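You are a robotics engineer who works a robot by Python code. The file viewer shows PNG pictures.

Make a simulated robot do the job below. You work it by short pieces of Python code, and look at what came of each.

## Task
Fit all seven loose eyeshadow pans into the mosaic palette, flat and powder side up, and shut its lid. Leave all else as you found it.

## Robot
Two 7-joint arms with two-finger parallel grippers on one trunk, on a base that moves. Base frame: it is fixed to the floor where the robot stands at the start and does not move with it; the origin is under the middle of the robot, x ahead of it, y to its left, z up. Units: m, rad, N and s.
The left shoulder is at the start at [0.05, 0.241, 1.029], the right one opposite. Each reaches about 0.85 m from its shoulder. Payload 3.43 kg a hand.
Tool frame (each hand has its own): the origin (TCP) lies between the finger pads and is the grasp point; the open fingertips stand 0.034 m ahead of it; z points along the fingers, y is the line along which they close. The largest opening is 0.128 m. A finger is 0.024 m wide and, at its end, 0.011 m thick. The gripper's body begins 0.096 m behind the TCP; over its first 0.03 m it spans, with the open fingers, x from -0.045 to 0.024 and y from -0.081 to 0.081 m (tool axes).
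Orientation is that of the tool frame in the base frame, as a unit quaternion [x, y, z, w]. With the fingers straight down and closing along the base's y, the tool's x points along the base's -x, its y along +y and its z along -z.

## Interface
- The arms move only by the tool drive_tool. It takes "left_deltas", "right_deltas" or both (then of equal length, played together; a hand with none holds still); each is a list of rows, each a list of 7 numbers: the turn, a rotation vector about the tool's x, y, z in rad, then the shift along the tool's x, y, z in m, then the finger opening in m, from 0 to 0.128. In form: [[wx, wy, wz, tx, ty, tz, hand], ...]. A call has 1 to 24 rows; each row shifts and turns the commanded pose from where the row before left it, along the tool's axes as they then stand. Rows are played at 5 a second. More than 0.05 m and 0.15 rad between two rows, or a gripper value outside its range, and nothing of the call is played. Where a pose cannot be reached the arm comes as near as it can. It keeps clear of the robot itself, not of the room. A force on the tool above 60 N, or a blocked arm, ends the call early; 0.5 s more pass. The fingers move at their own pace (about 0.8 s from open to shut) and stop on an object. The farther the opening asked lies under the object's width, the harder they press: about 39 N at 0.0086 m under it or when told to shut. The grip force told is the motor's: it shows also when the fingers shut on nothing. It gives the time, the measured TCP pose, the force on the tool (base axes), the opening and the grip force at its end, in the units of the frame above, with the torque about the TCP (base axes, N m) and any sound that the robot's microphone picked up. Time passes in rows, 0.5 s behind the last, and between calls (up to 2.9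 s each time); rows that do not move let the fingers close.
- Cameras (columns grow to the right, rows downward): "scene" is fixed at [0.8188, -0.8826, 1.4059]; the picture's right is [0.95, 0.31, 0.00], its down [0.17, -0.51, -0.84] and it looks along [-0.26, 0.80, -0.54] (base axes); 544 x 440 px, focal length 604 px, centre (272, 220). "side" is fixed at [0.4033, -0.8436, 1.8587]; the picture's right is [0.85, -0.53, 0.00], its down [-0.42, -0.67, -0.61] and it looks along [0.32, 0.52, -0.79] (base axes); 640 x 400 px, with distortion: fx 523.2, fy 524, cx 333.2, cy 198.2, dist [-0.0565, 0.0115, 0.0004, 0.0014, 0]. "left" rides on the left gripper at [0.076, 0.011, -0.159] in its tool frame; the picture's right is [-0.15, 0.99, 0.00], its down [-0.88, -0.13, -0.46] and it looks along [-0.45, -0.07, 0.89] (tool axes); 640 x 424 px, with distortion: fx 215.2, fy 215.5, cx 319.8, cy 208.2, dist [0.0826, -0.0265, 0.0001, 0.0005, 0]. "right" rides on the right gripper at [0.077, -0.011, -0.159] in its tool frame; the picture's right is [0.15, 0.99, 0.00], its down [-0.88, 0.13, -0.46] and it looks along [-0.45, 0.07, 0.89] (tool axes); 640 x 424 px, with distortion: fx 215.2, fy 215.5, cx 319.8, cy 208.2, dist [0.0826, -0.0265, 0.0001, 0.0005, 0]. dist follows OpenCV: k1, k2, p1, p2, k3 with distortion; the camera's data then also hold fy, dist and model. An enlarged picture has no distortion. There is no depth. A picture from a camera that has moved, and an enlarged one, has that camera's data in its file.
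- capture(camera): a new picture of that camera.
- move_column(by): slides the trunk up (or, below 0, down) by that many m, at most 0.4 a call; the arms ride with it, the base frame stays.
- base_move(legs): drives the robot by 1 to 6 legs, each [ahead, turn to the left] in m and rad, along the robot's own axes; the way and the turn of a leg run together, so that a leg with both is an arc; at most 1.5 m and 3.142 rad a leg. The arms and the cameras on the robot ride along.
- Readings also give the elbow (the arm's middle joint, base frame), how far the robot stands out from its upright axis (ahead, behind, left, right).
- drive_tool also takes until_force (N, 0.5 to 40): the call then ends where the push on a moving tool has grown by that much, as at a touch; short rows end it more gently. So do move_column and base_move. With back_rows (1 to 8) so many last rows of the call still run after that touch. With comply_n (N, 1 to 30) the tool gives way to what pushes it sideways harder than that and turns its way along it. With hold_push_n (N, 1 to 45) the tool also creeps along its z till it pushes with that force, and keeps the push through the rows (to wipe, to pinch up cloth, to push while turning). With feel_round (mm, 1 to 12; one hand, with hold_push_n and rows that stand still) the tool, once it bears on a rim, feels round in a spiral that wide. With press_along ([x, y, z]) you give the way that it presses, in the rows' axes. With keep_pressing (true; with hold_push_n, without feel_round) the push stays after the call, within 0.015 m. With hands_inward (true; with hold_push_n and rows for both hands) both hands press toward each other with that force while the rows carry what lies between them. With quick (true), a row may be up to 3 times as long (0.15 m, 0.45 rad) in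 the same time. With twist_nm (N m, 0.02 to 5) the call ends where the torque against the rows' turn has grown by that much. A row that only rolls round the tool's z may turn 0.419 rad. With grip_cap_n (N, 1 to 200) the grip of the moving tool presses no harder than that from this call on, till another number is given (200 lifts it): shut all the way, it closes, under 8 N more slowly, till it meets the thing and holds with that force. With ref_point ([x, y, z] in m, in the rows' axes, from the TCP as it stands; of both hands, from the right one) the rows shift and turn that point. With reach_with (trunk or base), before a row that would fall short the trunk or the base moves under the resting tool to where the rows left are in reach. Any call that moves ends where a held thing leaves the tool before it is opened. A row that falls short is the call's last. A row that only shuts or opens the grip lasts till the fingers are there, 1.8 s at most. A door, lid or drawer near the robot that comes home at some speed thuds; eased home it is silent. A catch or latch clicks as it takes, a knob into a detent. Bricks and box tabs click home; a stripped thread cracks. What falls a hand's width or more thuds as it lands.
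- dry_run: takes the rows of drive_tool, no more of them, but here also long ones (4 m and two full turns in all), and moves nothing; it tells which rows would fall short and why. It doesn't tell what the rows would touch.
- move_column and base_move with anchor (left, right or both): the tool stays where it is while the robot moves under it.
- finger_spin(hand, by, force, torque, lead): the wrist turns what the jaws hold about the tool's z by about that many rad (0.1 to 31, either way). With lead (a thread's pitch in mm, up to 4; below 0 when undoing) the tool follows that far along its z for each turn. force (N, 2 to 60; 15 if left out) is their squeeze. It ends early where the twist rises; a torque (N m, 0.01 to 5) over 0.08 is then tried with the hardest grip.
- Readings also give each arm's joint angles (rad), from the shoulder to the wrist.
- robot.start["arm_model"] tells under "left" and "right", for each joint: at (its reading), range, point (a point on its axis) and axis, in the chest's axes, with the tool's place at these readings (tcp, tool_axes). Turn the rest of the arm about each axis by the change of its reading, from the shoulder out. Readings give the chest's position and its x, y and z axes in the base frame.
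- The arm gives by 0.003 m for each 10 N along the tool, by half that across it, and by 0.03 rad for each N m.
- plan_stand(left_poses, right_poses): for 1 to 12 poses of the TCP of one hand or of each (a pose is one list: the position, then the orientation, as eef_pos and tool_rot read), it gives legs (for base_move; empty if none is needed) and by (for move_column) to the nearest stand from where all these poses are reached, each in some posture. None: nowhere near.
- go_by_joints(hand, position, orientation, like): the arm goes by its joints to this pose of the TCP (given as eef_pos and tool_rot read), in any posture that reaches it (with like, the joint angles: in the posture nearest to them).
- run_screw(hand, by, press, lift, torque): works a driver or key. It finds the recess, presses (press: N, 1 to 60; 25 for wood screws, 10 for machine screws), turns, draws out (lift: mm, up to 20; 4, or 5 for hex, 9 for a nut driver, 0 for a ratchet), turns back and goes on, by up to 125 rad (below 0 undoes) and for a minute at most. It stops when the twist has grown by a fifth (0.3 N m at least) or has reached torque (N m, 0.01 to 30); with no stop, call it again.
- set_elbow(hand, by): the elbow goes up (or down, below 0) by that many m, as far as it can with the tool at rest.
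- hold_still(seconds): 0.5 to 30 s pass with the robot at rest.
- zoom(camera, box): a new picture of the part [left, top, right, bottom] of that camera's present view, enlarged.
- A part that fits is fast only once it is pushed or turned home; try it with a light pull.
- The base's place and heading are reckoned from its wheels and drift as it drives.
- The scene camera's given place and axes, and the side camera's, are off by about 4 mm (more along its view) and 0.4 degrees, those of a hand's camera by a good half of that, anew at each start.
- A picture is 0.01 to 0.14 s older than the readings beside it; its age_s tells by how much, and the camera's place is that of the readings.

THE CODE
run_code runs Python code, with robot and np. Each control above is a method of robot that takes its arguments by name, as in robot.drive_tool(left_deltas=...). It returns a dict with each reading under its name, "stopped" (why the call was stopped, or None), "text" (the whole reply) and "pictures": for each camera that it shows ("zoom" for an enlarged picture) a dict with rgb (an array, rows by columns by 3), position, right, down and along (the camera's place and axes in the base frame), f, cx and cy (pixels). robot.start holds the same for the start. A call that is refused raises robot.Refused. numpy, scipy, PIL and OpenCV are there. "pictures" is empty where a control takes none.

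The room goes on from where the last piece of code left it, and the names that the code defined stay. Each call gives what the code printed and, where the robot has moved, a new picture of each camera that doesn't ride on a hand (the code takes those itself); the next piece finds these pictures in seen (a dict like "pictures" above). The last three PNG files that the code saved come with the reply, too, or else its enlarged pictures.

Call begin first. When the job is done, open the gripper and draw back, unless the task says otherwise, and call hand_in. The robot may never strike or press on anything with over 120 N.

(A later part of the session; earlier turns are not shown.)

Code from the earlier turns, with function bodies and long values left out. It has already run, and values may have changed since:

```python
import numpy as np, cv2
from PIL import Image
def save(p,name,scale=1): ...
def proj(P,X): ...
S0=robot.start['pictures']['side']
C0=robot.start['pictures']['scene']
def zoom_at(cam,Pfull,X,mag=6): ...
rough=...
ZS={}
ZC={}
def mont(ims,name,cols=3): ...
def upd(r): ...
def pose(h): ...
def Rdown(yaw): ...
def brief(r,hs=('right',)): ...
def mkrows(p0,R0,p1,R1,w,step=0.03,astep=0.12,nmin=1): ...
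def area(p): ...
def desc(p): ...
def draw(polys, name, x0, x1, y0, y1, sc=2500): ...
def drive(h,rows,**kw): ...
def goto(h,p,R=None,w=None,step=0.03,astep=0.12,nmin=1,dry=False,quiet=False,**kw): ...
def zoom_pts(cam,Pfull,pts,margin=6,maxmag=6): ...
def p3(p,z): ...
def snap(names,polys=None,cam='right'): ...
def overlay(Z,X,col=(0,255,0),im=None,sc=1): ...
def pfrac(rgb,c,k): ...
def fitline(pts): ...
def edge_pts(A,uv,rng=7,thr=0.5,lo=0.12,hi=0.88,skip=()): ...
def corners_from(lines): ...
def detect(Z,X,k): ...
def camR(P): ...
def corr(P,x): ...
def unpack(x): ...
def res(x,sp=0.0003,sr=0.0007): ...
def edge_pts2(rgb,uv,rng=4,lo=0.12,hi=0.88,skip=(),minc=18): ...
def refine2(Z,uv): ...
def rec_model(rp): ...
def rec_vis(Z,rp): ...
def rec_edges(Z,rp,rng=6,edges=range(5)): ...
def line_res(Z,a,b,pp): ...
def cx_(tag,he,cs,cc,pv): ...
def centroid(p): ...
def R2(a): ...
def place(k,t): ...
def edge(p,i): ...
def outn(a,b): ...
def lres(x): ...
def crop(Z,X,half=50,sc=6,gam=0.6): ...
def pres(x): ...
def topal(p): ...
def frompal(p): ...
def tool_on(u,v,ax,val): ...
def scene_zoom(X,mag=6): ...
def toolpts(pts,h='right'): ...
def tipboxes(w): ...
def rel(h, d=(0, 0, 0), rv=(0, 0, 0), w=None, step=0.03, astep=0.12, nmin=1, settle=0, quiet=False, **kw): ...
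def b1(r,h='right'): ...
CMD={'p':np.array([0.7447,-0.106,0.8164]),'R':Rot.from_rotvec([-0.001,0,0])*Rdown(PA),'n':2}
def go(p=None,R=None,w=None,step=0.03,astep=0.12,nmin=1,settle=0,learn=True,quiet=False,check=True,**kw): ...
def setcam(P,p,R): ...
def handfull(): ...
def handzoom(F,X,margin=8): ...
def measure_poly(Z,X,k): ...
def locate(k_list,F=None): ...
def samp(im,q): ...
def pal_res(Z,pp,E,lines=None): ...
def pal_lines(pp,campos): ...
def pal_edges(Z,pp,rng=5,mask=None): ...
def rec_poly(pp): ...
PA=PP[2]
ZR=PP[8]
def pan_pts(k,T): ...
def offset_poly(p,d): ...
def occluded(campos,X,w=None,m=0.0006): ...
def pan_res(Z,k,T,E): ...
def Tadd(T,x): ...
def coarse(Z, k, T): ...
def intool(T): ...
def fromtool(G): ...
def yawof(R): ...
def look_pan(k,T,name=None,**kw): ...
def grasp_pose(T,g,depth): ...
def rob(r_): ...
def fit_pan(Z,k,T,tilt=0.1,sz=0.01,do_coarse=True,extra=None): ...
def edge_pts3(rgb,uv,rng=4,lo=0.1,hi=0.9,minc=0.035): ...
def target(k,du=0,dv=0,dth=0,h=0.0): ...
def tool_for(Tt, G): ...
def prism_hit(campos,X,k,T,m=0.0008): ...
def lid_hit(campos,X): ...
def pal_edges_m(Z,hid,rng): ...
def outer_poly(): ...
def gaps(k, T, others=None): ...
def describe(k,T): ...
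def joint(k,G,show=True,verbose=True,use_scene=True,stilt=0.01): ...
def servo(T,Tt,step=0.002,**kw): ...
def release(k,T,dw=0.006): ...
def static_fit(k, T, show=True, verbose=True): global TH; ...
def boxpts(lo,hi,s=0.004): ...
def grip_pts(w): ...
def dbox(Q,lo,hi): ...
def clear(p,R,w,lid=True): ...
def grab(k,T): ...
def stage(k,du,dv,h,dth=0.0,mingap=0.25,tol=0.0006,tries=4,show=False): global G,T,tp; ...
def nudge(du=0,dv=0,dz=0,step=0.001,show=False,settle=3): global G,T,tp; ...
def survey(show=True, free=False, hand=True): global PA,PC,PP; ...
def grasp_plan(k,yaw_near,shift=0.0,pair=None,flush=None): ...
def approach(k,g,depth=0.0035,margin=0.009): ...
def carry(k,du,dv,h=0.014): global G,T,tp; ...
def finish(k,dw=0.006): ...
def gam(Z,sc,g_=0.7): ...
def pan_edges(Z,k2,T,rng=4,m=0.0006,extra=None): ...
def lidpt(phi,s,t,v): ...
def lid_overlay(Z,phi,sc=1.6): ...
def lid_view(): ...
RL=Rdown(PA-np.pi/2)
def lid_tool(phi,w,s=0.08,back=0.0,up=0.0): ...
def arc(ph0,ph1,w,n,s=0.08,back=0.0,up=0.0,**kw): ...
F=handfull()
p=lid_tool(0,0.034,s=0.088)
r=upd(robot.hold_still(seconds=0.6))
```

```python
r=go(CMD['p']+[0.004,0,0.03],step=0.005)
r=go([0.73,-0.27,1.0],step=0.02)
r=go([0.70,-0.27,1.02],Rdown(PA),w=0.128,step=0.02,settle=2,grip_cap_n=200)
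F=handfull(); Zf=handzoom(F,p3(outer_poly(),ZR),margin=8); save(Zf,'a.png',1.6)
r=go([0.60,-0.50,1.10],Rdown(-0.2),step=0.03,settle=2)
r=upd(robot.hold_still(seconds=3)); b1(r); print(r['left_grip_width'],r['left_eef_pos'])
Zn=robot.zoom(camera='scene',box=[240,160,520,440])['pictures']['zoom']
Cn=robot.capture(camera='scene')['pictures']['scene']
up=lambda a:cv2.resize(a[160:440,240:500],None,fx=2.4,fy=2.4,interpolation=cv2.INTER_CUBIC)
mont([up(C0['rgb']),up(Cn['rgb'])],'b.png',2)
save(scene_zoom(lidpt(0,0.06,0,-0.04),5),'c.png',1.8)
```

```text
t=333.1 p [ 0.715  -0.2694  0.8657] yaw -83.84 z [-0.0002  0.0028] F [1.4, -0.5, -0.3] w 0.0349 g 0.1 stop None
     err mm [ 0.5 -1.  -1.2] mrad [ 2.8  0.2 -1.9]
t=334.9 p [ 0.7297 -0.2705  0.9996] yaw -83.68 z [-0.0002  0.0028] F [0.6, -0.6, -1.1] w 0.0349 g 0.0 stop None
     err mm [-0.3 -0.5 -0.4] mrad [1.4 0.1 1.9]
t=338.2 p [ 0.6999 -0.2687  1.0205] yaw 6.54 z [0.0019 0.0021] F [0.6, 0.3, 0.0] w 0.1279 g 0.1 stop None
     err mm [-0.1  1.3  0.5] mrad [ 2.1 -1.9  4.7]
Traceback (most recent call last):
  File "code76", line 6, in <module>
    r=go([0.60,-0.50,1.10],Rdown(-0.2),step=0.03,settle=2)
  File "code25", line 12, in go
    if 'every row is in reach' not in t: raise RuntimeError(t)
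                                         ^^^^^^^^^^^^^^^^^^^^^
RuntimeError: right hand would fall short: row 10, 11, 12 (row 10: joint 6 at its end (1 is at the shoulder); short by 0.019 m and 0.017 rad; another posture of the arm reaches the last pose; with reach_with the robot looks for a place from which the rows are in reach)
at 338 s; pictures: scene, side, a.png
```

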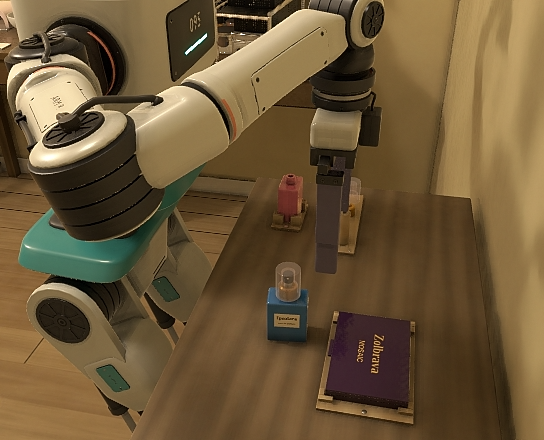

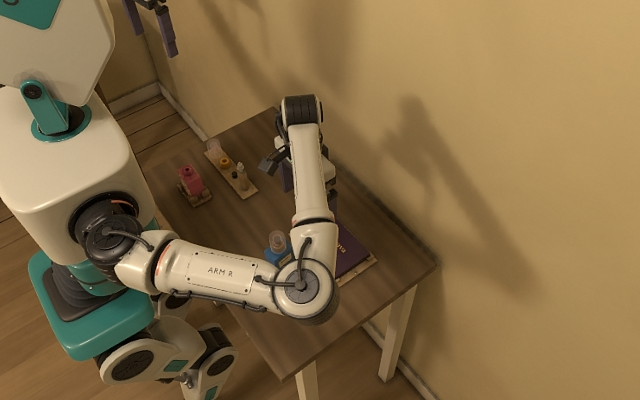

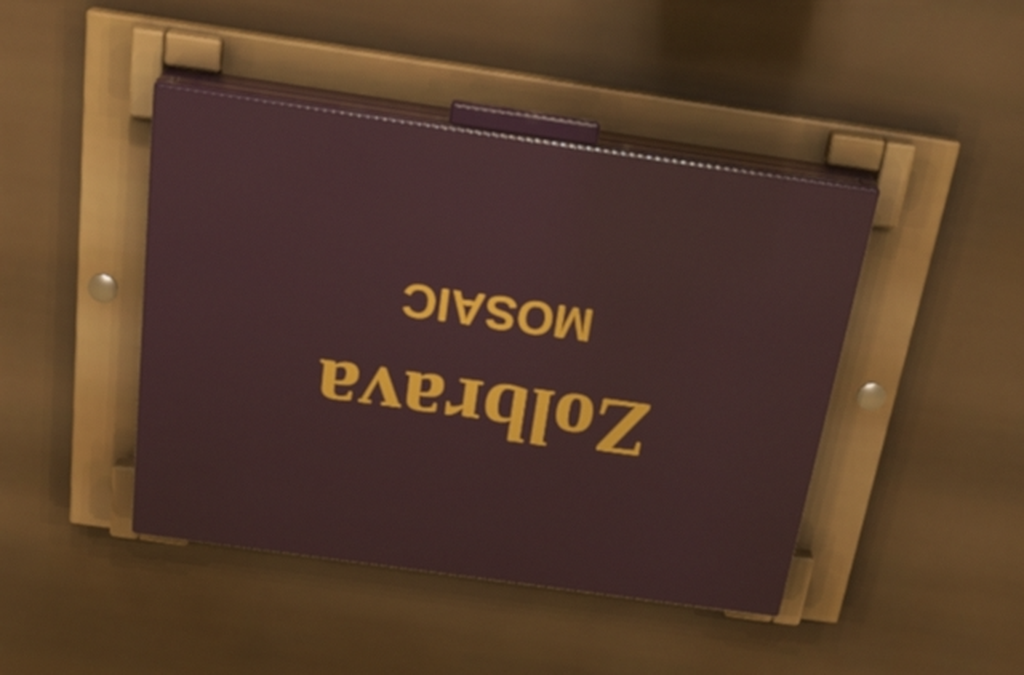

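```python
r=go([0.68,-0.40,1.06],Rdown(PA),step=0.03,settle=2)
r=upd(robot.base_move(legs=[[-0.25,0]])); print(r['stopped'],r['robot x, y, heading'],r['left_grip_width'],r['right_grip_width'])
r=upd(robot.hold_still(seconds=3)); b1(r)
Cn=robot.capture(camera='scene')['pictures']['scene']
up=lambda a:cv2.resize(a[160:440,240:500],None,fx=2.4,fy=2.4,interpolation=cv2.INTER_CUBIC)
mont([up(C0['rgb']),up(Cn['rgb'])],'a.png',2)
save(scene_zoom(lidpt(0,0.06,0,-0.04),5),'b.png',1.8)
save(robot.zoom(camera='side',box=[170,130,440,330])['pictures']['zoom'],'c.png',1.5)
```

```text
t=339.8 p [ 0.6799 -0.3982  1.0591] yaw 6.42 z [0.0039 0.0022] F [0.1, -0.5, 0.8] w 0.1279 g 0.1 stop None
     err mm [-0.1  1.8 -0.9] mrad [ 2.2 -3.9  2.7]
None [0.025, -0.086, 0.097] 0.1279 0.1279
t=344.4 p [ 0.4263 -0.424   1.0597] yaw 6.31 z [-0.0039 -0.0022] F [-1.0, 0.4, 0.4] w 0.1279 g 0.2 stop None
at 344 s; pictures: scene, side, a.png, b.png, c.png
```

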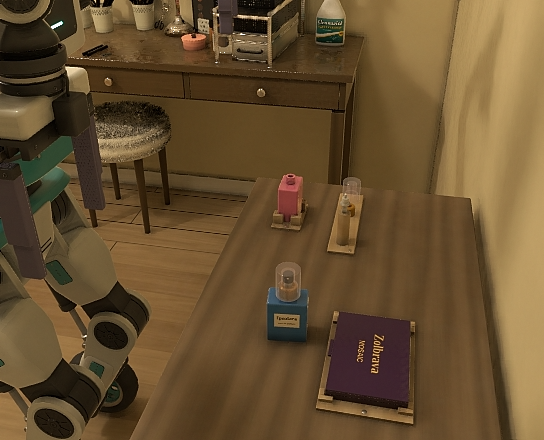

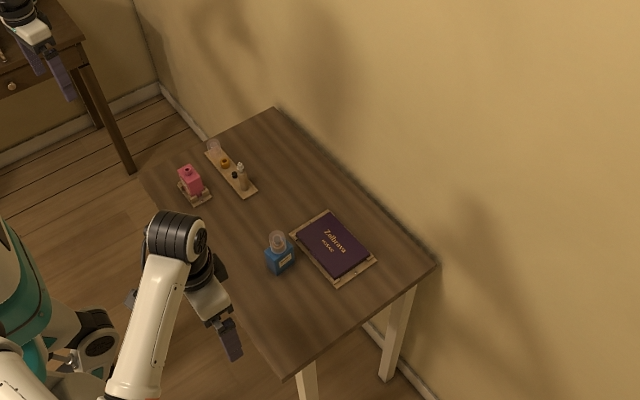

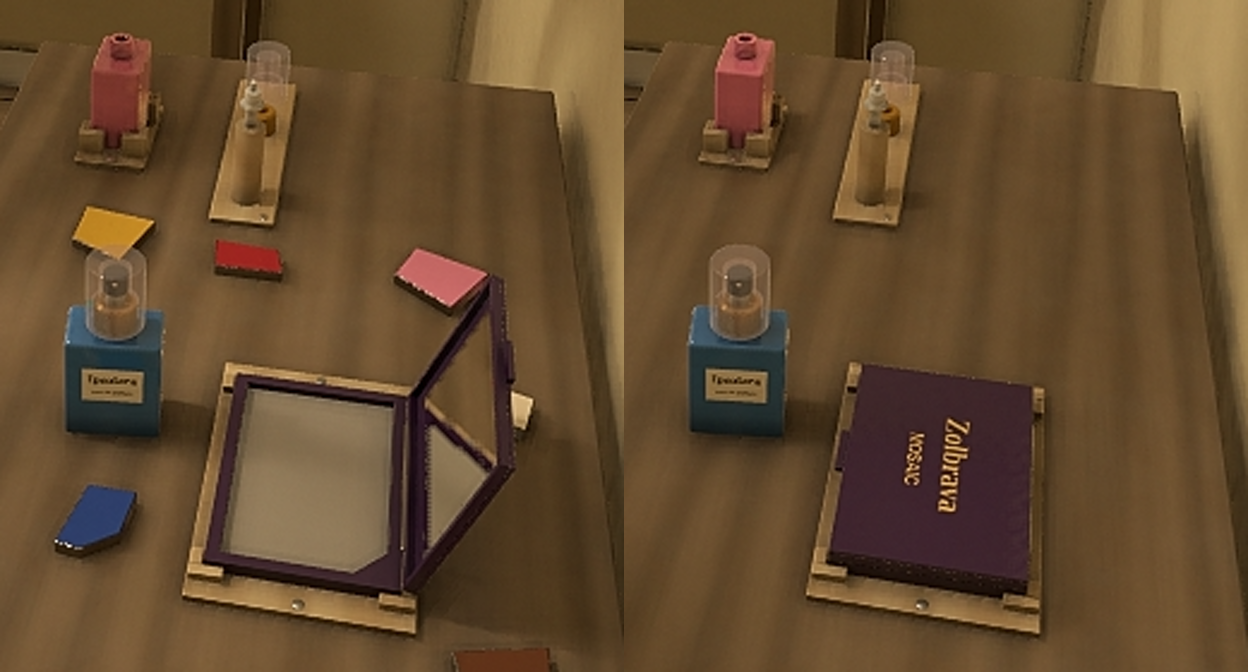

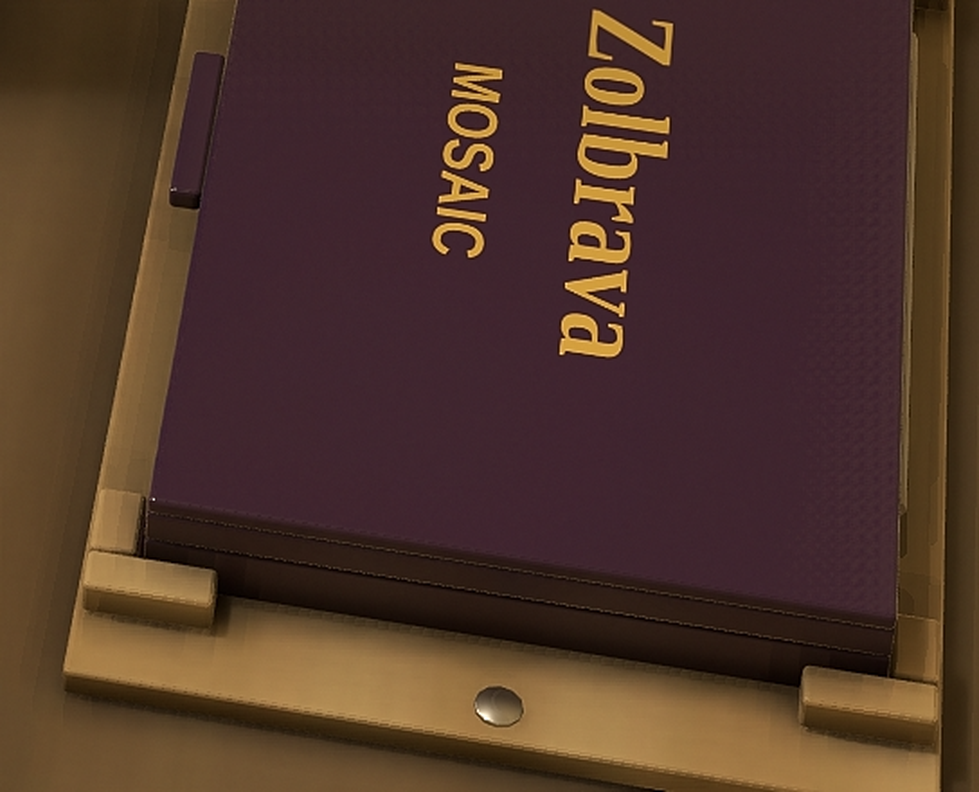

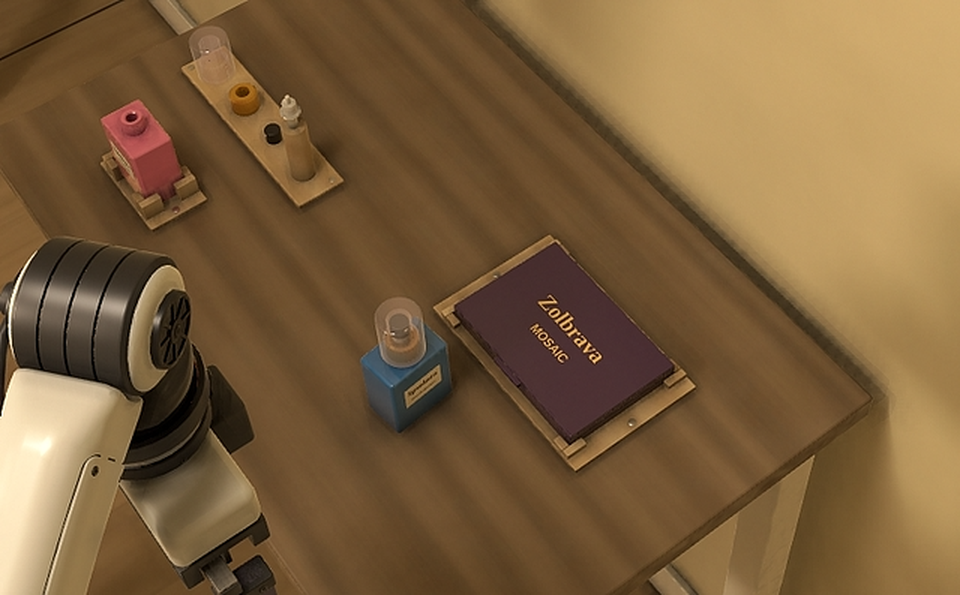

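```python
Zn=zoom_at('side',S0,np.array([*rough['teal'],0.78])); Zc=zoom_at('scene',C0,np.array([*rough['yellow'],0.78]))
a,b=ZS['teal']['rgb'][100:397,340:600],Zn['rgb'][100:397,340:600]; c1,c2=ZC['yellow']['rgb'][143:440,150:410],Zc['rgb'][143:440,150:410]
df=lambda a,b:np.uint8(np.clip(np.abs(a.astype(int)-b.astype(int))*4,0,255))
mont([cv2.resize(i,None,fx=1.6,fy=1.6) for i in (a,b,df(a,b),c1,c2,df(c1,c2))],'a.png',3)
```

```text
at 344 s; pictures: a.png
```

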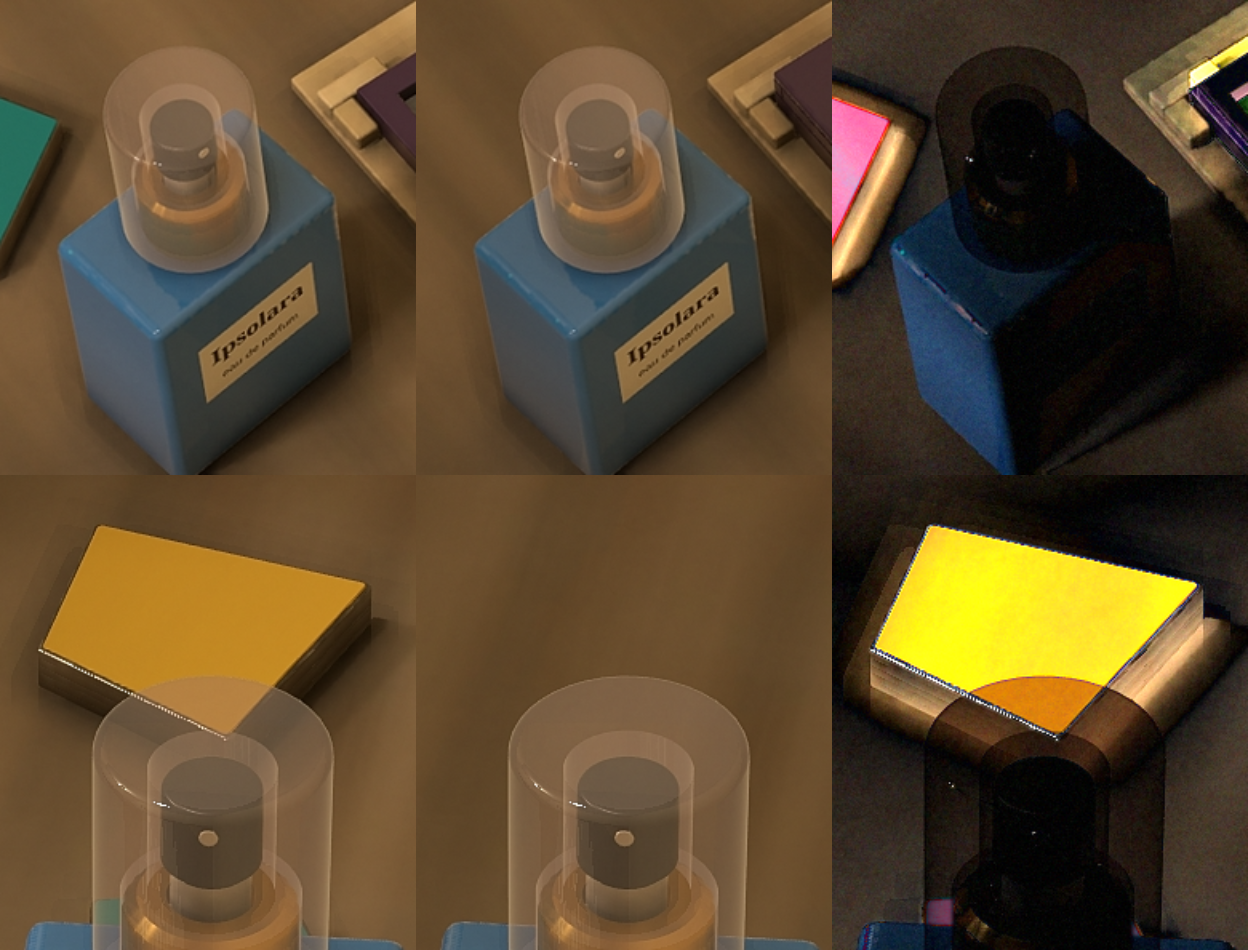

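Request:
hand_in()

```text
Handed in.
```

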